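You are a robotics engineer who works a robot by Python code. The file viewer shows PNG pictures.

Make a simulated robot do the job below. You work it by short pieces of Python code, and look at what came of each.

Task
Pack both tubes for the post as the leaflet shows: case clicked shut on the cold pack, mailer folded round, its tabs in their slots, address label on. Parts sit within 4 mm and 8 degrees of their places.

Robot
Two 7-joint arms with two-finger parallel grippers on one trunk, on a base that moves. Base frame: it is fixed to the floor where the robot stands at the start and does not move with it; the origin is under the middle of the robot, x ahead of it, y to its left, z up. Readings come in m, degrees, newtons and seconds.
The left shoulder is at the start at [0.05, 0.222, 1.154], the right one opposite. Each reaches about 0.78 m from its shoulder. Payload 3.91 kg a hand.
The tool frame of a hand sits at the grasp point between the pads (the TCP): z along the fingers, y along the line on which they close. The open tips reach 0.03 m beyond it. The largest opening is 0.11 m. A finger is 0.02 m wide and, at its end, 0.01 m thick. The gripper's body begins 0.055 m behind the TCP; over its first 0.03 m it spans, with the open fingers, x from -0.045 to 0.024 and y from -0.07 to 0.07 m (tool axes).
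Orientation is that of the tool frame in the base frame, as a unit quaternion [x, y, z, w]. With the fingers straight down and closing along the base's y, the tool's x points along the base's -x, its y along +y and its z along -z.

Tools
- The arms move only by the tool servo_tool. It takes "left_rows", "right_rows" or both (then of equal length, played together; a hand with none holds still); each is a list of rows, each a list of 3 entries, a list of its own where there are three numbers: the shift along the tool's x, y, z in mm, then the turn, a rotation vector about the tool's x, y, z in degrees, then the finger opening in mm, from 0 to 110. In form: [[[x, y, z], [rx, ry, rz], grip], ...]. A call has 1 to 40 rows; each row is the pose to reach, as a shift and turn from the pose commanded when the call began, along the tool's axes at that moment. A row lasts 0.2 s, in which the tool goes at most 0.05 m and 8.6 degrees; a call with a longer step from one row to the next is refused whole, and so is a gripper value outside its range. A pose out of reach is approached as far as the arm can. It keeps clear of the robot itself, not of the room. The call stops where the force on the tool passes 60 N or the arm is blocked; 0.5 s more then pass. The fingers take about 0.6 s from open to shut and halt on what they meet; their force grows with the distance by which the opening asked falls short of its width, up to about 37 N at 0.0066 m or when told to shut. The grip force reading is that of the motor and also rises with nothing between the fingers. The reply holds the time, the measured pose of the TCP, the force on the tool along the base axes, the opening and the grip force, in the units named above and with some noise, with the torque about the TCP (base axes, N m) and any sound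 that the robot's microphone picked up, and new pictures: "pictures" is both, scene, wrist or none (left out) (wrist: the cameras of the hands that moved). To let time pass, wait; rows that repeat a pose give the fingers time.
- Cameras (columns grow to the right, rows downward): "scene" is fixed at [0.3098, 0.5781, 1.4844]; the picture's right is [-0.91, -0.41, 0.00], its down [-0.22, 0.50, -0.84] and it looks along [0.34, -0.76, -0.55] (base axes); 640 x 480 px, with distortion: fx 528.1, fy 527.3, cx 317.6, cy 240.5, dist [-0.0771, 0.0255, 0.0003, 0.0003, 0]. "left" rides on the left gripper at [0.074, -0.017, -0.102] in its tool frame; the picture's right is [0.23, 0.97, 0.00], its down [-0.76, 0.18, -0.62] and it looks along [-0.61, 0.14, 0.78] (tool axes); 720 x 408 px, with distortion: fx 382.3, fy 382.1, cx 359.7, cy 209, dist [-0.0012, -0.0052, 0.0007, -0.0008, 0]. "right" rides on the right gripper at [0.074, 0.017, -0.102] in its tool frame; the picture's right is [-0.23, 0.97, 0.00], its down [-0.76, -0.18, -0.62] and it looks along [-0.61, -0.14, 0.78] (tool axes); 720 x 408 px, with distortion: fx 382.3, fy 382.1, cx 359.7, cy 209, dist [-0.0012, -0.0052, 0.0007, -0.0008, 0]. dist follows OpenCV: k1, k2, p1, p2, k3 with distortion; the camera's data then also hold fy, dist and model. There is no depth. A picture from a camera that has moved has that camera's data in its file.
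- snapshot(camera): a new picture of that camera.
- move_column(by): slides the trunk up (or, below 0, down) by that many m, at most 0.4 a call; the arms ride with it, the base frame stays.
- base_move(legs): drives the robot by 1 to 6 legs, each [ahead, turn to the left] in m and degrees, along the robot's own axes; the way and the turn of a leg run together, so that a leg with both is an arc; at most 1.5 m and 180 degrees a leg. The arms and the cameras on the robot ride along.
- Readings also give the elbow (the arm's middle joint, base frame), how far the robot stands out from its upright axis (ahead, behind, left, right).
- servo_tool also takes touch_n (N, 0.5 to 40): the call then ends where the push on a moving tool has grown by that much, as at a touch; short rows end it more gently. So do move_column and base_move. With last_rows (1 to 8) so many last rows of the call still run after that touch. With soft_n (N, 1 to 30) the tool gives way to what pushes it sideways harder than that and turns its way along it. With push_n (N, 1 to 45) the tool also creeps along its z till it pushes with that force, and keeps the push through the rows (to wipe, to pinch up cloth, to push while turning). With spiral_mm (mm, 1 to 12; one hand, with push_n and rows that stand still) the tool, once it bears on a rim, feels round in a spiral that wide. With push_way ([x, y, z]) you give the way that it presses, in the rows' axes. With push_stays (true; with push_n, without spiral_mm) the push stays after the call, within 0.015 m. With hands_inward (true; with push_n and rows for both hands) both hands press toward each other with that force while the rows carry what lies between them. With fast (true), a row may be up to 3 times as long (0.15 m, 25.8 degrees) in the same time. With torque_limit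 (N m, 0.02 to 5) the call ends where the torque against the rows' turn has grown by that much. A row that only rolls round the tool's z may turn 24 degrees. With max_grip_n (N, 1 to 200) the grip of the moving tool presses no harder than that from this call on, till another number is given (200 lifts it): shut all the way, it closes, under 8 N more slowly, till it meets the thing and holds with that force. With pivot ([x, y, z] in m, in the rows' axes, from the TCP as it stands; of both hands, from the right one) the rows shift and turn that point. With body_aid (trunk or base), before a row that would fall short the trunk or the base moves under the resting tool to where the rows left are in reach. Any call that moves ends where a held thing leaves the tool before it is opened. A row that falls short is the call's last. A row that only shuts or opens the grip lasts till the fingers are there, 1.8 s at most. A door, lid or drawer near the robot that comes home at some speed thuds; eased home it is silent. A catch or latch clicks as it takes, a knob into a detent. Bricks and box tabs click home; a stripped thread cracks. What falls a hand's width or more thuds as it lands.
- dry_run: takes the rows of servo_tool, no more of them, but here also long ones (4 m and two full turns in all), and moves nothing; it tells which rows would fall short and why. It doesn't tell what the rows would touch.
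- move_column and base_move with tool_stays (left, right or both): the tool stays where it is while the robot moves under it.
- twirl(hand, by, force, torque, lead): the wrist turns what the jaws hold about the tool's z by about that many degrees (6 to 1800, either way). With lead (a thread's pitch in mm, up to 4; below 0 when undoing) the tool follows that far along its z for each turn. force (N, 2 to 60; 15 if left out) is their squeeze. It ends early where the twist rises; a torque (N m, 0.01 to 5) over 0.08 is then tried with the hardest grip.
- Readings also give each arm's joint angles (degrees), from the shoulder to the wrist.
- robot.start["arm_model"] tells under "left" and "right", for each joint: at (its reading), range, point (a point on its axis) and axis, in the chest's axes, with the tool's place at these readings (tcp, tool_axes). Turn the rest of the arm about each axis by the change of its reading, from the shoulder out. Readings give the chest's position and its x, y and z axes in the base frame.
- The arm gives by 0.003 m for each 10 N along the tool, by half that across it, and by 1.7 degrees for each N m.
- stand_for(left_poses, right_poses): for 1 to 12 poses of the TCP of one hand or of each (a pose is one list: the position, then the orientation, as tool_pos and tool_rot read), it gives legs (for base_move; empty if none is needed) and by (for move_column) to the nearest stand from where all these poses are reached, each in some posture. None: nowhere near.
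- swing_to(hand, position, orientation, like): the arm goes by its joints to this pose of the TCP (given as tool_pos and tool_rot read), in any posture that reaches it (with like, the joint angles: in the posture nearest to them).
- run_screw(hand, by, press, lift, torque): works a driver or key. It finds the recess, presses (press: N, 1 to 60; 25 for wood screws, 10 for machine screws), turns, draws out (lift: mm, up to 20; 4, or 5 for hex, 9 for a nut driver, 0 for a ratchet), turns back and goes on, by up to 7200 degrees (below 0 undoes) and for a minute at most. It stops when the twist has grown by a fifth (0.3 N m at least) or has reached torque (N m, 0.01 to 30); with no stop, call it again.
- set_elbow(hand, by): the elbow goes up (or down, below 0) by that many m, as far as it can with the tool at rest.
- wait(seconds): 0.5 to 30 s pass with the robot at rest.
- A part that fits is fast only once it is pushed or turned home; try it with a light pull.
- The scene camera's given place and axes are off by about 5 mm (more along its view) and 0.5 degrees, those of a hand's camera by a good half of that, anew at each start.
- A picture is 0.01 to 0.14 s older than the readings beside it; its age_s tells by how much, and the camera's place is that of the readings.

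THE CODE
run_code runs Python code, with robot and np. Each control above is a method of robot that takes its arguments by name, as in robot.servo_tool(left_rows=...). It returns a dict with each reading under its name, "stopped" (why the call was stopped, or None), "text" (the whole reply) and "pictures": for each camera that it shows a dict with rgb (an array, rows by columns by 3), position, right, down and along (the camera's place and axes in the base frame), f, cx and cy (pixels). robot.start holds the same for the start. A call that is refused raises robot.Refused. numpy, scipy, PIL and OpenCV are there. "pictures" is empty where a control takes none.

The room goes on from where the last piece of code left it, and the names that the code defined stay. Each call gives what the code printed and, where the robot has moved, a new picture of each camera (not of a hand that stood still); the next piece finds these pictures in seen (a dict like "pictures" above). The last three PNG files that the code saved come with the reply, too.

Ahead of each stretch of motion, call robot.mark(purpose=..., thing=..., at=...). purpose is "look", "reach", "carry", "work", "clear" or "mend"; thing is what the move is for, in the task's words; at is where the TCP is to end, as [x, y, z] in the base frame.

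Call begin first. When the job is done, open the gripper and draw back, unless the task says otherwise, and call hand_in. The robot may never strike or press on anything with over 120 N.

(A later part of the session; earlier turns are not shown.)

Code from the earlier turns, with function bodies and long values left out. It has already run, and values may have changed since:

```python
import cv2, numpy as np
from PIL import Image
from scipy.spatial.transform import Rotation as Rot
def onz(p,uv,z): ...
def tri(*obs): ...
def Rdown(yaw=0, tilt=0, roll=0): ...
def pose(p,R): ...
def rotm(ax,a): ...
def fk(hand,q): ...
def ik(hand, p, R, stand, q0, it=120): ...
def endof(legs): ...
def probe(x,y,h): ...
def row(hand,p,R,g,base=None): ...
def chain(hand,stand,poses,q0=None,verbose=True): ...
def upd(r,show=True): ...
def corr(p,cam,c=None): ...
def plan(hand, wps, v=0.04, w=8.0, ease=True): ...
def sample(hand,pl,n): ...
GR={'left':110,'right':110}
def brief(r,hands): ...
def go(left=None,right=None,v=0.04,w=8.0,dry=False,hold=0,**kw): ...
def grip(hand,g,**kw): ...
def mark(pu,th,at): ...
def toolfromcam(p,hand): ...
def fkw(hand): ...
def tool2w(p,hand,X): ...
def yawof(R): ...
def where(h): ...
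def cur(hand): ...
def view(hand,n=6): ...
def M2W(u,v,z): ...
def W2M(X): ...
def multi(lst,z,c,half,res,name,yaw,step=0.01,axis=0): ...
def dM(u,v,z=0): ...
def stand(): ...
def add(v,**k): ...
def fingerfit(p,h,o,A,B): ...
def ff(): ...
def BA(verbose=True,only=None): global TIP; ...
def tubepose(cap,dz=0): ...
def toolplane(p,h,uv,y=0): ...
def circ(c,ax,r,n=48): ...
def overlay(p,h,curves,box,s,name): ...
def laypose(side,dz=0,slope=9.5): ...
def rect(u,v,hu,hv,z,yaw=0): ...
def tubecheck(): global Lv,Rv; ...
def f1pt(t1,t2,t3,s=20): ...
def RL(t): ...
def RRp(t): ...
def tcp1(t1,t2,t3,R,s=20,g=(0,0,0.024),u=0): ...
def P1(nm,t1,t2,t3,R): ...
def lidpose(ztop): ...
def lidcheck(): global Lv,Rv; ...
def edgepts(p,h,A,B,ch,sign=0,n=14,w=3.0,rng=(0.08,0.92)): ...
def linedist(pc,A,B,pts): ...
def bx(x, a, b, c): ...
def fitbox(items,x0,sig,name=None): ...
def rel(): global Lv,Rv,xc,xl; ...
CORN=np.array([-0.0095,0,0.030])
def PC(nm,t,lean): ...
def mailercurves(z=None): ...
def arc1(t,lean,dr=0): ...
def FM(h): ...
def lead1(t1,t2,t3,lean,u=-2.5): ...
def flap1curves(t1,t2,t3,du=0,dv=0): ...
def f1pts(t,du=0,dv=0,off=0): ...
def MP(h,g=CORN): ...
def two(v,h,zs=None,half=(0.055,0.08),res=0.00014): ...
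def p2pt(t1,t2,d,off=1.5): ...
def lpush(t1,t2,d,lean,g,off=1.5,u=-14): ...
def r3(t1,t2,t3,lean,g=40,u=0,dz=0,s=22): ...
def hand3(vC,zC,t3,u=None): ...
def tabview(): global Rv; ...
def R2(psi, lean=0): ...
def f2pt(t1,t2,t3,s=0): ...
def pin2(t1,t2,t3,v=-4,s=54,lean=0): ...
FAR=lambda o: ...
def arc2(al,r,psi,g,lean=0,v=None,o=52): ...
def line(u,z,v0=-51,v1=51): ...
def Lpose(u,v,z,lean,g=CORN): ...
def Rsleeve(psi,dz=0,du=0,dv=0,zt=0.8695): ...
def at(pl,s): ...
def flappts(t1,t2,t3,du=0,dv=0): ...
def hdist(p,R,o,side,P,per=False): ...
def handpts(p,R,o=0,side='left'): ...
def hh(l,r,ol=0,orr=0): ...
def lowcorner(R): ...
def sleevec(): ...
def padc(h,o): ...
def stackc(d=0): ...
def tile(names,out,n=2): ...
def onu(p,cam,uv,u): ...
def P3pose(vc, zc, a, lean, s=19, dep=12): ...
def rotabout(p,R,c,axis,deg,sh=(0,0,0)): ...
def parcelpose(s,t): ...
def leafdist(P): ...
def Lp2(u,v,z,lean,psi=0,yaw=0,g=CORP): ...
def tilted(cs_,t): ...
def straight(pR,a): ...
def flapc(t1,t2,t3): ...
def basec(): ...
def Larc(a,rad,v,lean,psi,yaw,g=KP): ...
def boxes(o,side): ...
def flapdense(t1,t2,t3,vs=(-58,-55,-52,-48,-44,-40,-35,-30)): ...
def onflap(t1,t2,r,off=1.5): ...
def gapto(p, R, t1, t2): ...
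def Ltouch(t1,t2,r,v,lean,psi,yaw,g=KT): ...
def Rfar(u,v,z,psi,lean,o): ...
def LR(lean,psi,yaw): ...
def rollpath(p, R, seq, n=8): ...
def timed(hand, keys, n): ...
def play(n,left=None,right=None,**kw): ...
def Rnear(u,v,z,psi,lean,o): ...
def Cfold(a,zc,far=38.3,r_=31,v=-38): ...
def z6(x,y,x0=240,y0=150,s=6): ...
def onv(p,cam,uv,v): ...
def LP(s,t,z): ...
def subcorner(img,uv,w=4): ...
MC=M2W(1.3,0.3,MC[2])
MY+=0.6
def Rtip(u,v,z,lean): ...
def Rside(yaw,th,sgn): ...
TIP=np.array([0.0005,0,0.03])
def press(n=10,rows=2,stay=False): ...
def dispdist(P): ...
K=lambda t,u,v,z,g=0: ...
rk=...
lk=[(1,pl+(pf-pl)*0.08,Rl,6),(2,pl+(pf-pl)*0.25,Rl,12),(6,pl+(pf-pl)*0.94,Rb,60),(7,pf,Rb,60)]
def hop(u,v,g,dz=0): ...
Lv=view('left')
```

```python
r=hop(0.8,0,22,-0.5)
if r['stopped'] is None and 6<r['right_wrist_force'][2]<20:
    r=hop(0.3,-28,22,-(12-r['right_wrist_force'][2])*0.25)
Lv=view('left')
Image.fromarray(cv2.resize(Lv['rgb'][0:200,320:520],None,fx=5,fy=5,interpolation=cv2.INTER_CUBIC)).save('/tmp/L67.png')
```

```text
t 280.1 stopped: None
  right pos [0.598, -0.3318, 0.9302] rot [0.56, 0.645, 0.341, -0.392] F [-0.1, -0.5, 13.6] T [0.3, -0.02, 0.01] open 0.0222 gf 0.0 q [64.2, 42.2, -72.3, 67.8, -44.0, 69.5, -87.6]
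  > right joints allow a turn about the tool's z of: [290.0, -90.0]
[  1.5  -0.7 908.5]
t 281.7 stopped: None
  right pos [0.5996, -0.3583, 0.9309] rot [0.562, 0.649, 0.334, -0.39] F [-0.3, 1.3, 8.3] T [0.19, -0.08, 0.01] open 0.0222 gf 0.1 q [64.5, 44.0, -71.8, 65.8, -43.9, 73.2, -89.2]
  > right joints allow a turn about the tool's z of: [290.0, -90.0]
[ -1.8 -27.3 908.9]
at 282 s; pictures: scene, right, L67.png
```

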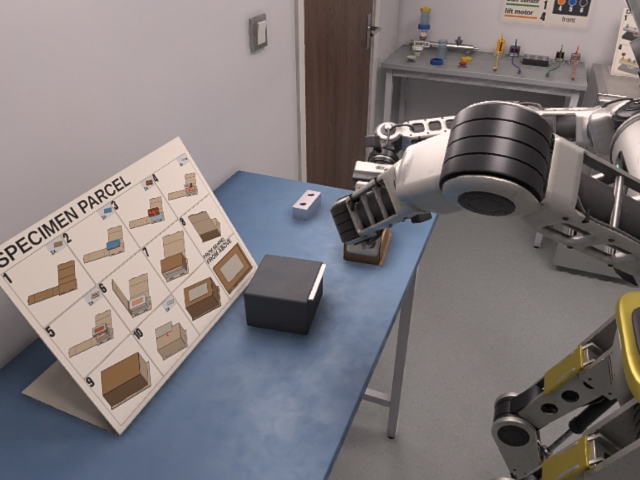

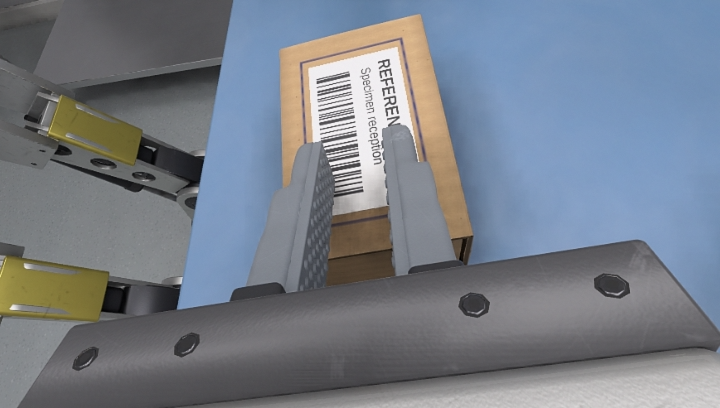

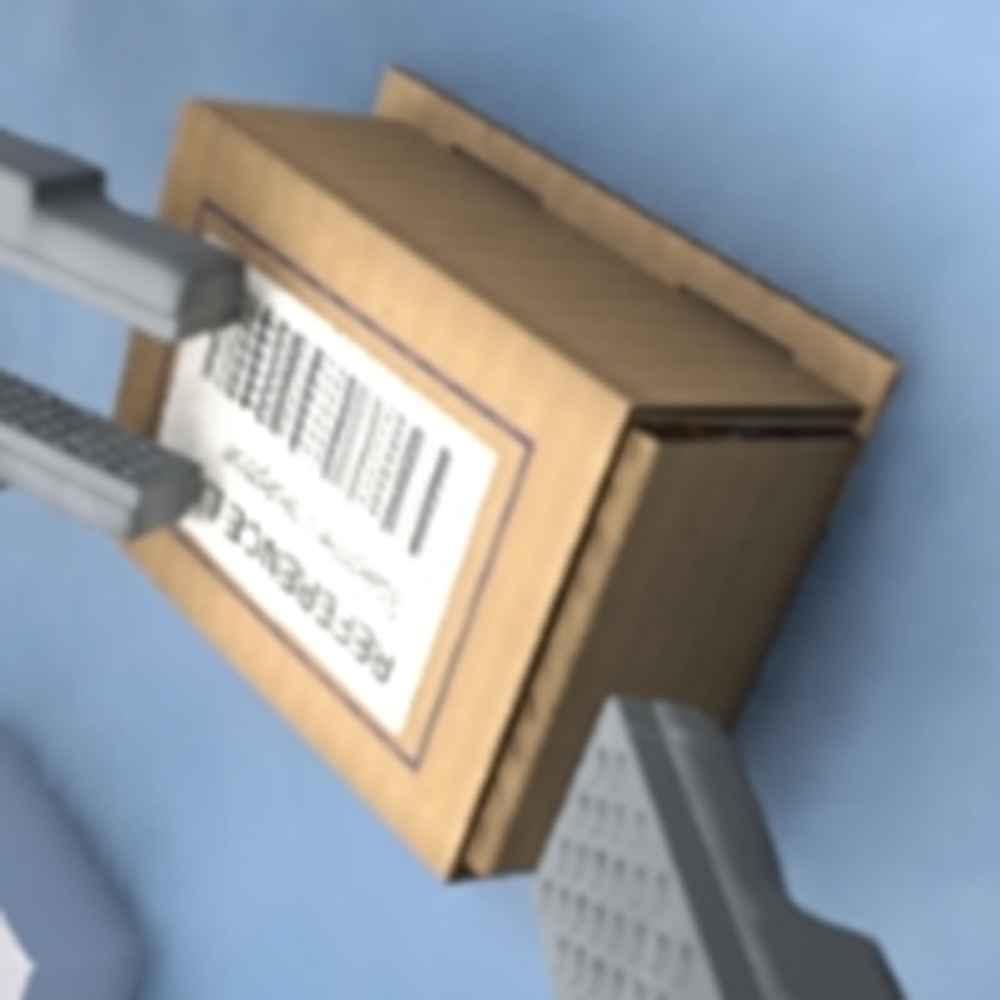

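```python
p,R=cur('right');c=p+R.apply(CORN)
print('tool y z-comp deg',np.degrees(R.apply([0,1,0])[2]))
R2=Rot.from_rotvec(np.radians(-0.7)*dM(0,1000,0))*R
p2=c+dM(0,0,-1.2)-R2.apply(CORN)
mark('work','address label',p2)
r=play(2,right=[(2,p2,R2,22)]);print(MP('right'))
```

```text
tool y z-comp deg -0.27113391027338296
t 282.5 stopped: None
  right pos [0.5994, -0.3579, 0.9312] rot [0.559, 0.651, 0.339, -0.386] F [0.3, -0.5, 13.1] T [0.26, 0.08, 0.01] open 0.0222 gf 0.1 q [64.2, 44.1, -71.5, 65.9, -43.9, 72.9, -89.9]
  > right joints allow a turn about the tool's z of: [290.0, -90.0]
[ -0.9 -27.2 908.7]
at 283 s; pictures: scene
```

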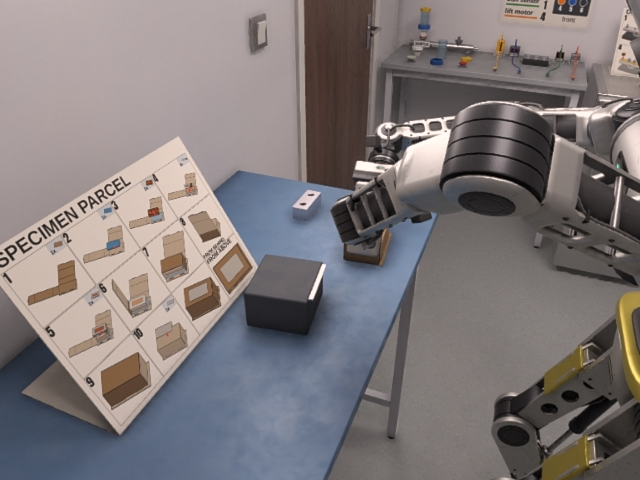

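```python
m=MP('right');z0=m[2]/1000
rk=[K(1,m[0],m[1],z0+0.006,22),K(2,m[0]-1,m[1]-5,z0+0.018,22),K(3,-5,-50,z0+0.034,40),K(6,-18,-122,0.972,80),K(7,-20,-130,0.975,80)]
mark('clear','address label',rk[-1][1])
r=play(7,right=rk);print(MP('right'))
Rv=view('right');Lv=view('left')
Image.fromarray(cv2.resize(Lv['rgb'][0:200,320:520],None,fx=5,fy=5,interpolation=cv2.INTER_CUBIC)).save('/tmp/L68.png')
Image.fromarray(cv2.resize(Rv['rgb'][0:220,260:480],None,fx=5,fy=5,interpolation=cv2.INTER_CUBIC)).save('/tmp/R68.png')
```

```text
t 284.3 stopped: None
  right pos [0.5979, -0.463, 0.991] rot [0.563, 0.652, 0.331, -0.387] F [-0.1, 0.6, 0.5] T [0.0, -0.01, -0.04] open 0.0798 gf 0.1 q [70.7, 53.0, -70.3, 60.3, -40.8, 88.4, -91.4]
  > right joints allow a turn about the tool's z of: [280.0, -80.0]
[ -18.5 -130.7  968.6]
at 284 s; pictures: scene, right, L68.png, R68.png
```

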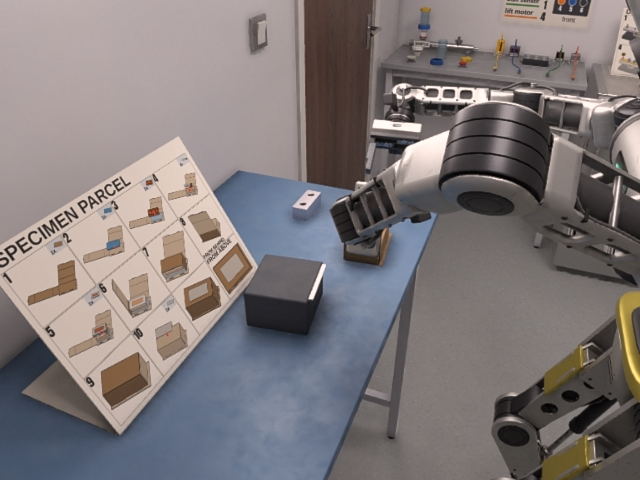

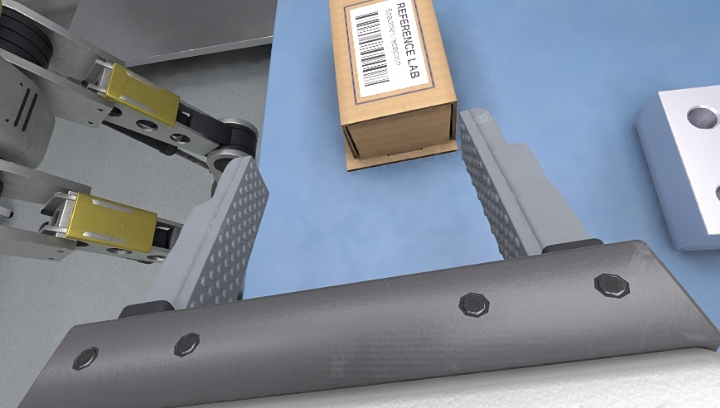

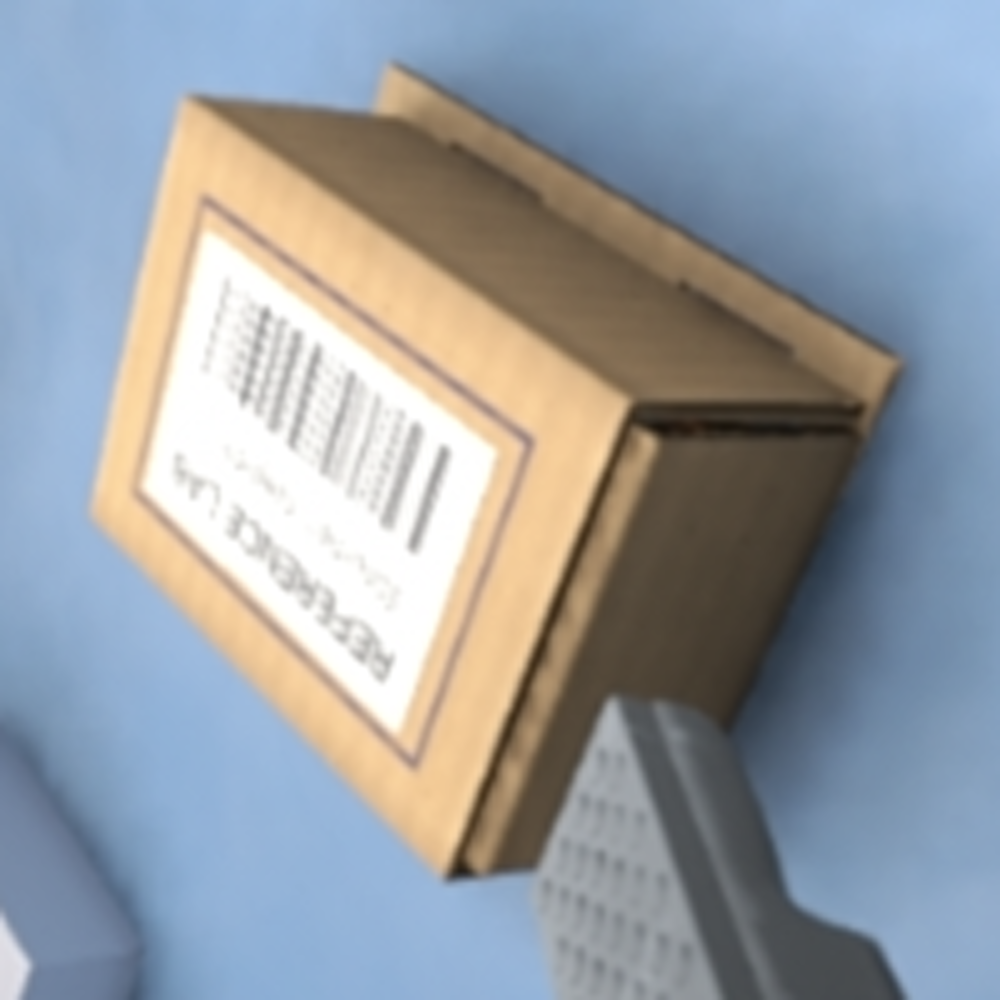

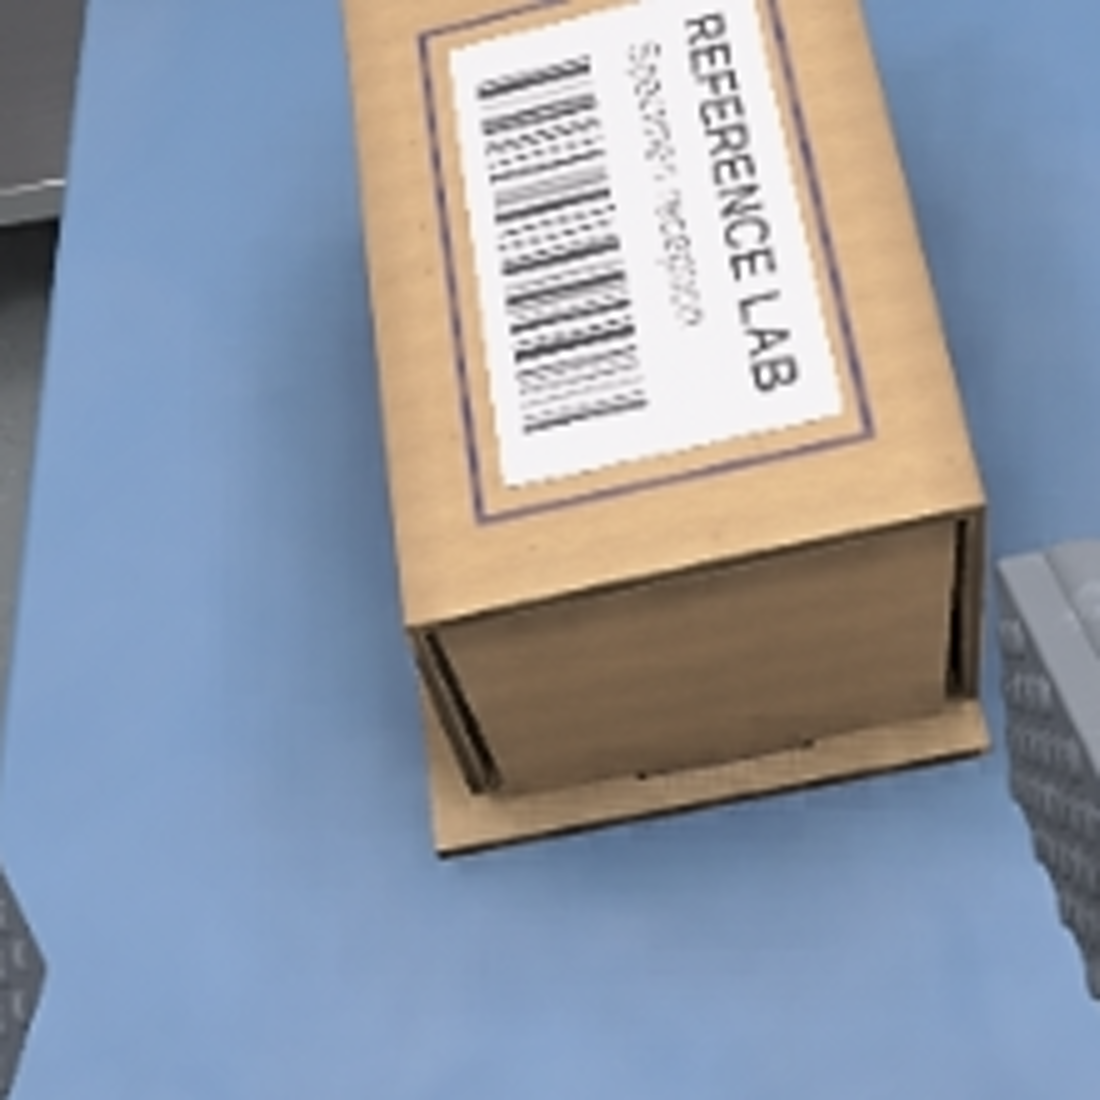

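```python
r=robot.wait(seconds=3);upd(r,False);brief(r,['left','right'])
Rv2=view('right');Lv2=view('left')
for a,b,bx,n in((Lv,Lv2,(330,5,505,150),'left'),(Rv,Rv2,(330,0,458,175),'right')):
    x0,y0,x1,y1=bx;g=[cv2.cvtColor(q['rgb'][y0:y1,x0:x1],cv2.COLOR_RGB2GRAY).astype(np.float32) for q in(a,b)]
    cc,Wm=cv2.findTransformECC(g[0],g[1],np.eye(2,3,dtype=np.float32),cv2.MOTION_TRANSLATION);print(n,'match',round(cc,4),'shift px',Wm[:,2])
pc=corr(Lv,'left')
def pts(L,z): return np.array([W2M(np.array(onz(pc,np.array(x)/5-0.5+[320,0],z)).ravel()) for x in L])[:,:2]
F=pts([(203,199),(531,438),(415,767),(137,491)],0.908);B=pts([(206,231),(497,448),(398,735),(147,484)],0.9083)
print(F,B);print('label offset mm',B.mean(0)-F.mean(0))
ang=lambda Q:np.degrees(np.arctan2(*(Q[1]-Q[0]+Q[2]-Q[3])))
print('label turn deg',ang(B)-ang(F))
multi([(Lv2,'left'),(Rv2,'right')],0.908,MC[:2],(0.045,0.065),0.00015,'/tmp/final.png',MY)
```

```text
t 287.3 stopped: None
  left pos [0.5388, -0.1749, 1.0191] rot [-0.063, 0.864, -0.498, 0.036] F [0.6, 0.2, 1.3] T [0.0, -0.01, -0.03] open 0.06 gf 0.0 q [123.1, 24.5, -146.8, 99.3, -141.7, -32.5, -29.4]
  right pos [0.598, -0.4625, 0.9906] rot [0.562, 0.652, 0.33, -0.387] F [0.1, -0.7, 0.8] T [0.0, -0.01, 0.02] open 0.0798 gf 0.1 q [70.6, 52.9, -70.4, 60.3, -40.8, 88.4, -91.4]
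  > left_mean force: [0.01, -0.11, -0.05]
  > right_mean force: [0.03, -0.13, -0.1]
left match 0.999 shift px [-0.0601 -0.0688]
right match 0.9988 shift px [-0.1548 -0.0132]
[[-26.3 -46.1]
 [-26.4  42.6]
 [ 24.8  42.3]
 [ 23.7 -46.4]] [[-22.4 -42.8]
 [-22.6  37.4]
 [ 22.5  37. ]
 [ 21.  -43.4]]
label offset mm [ 0.675 -1.05 ]
label turn deg 0.14080720956015103
at 287 s; pictures: scene, final.png
```

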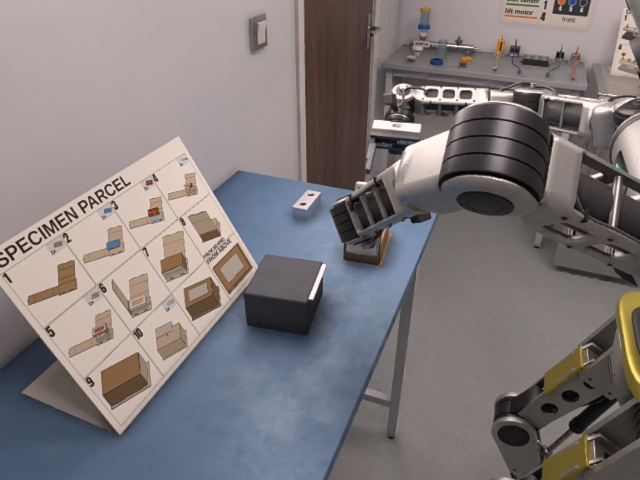

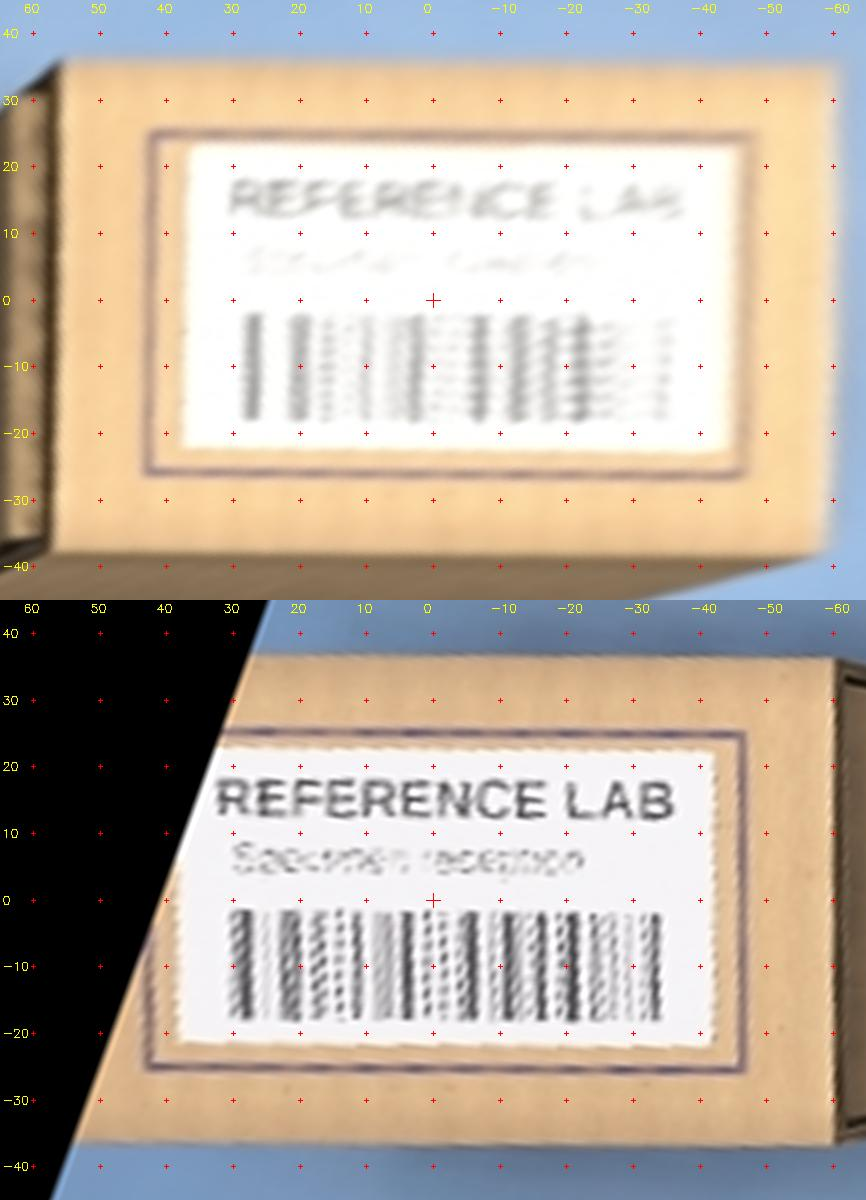

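Request:
hand_in()

```text
Handed in.
```

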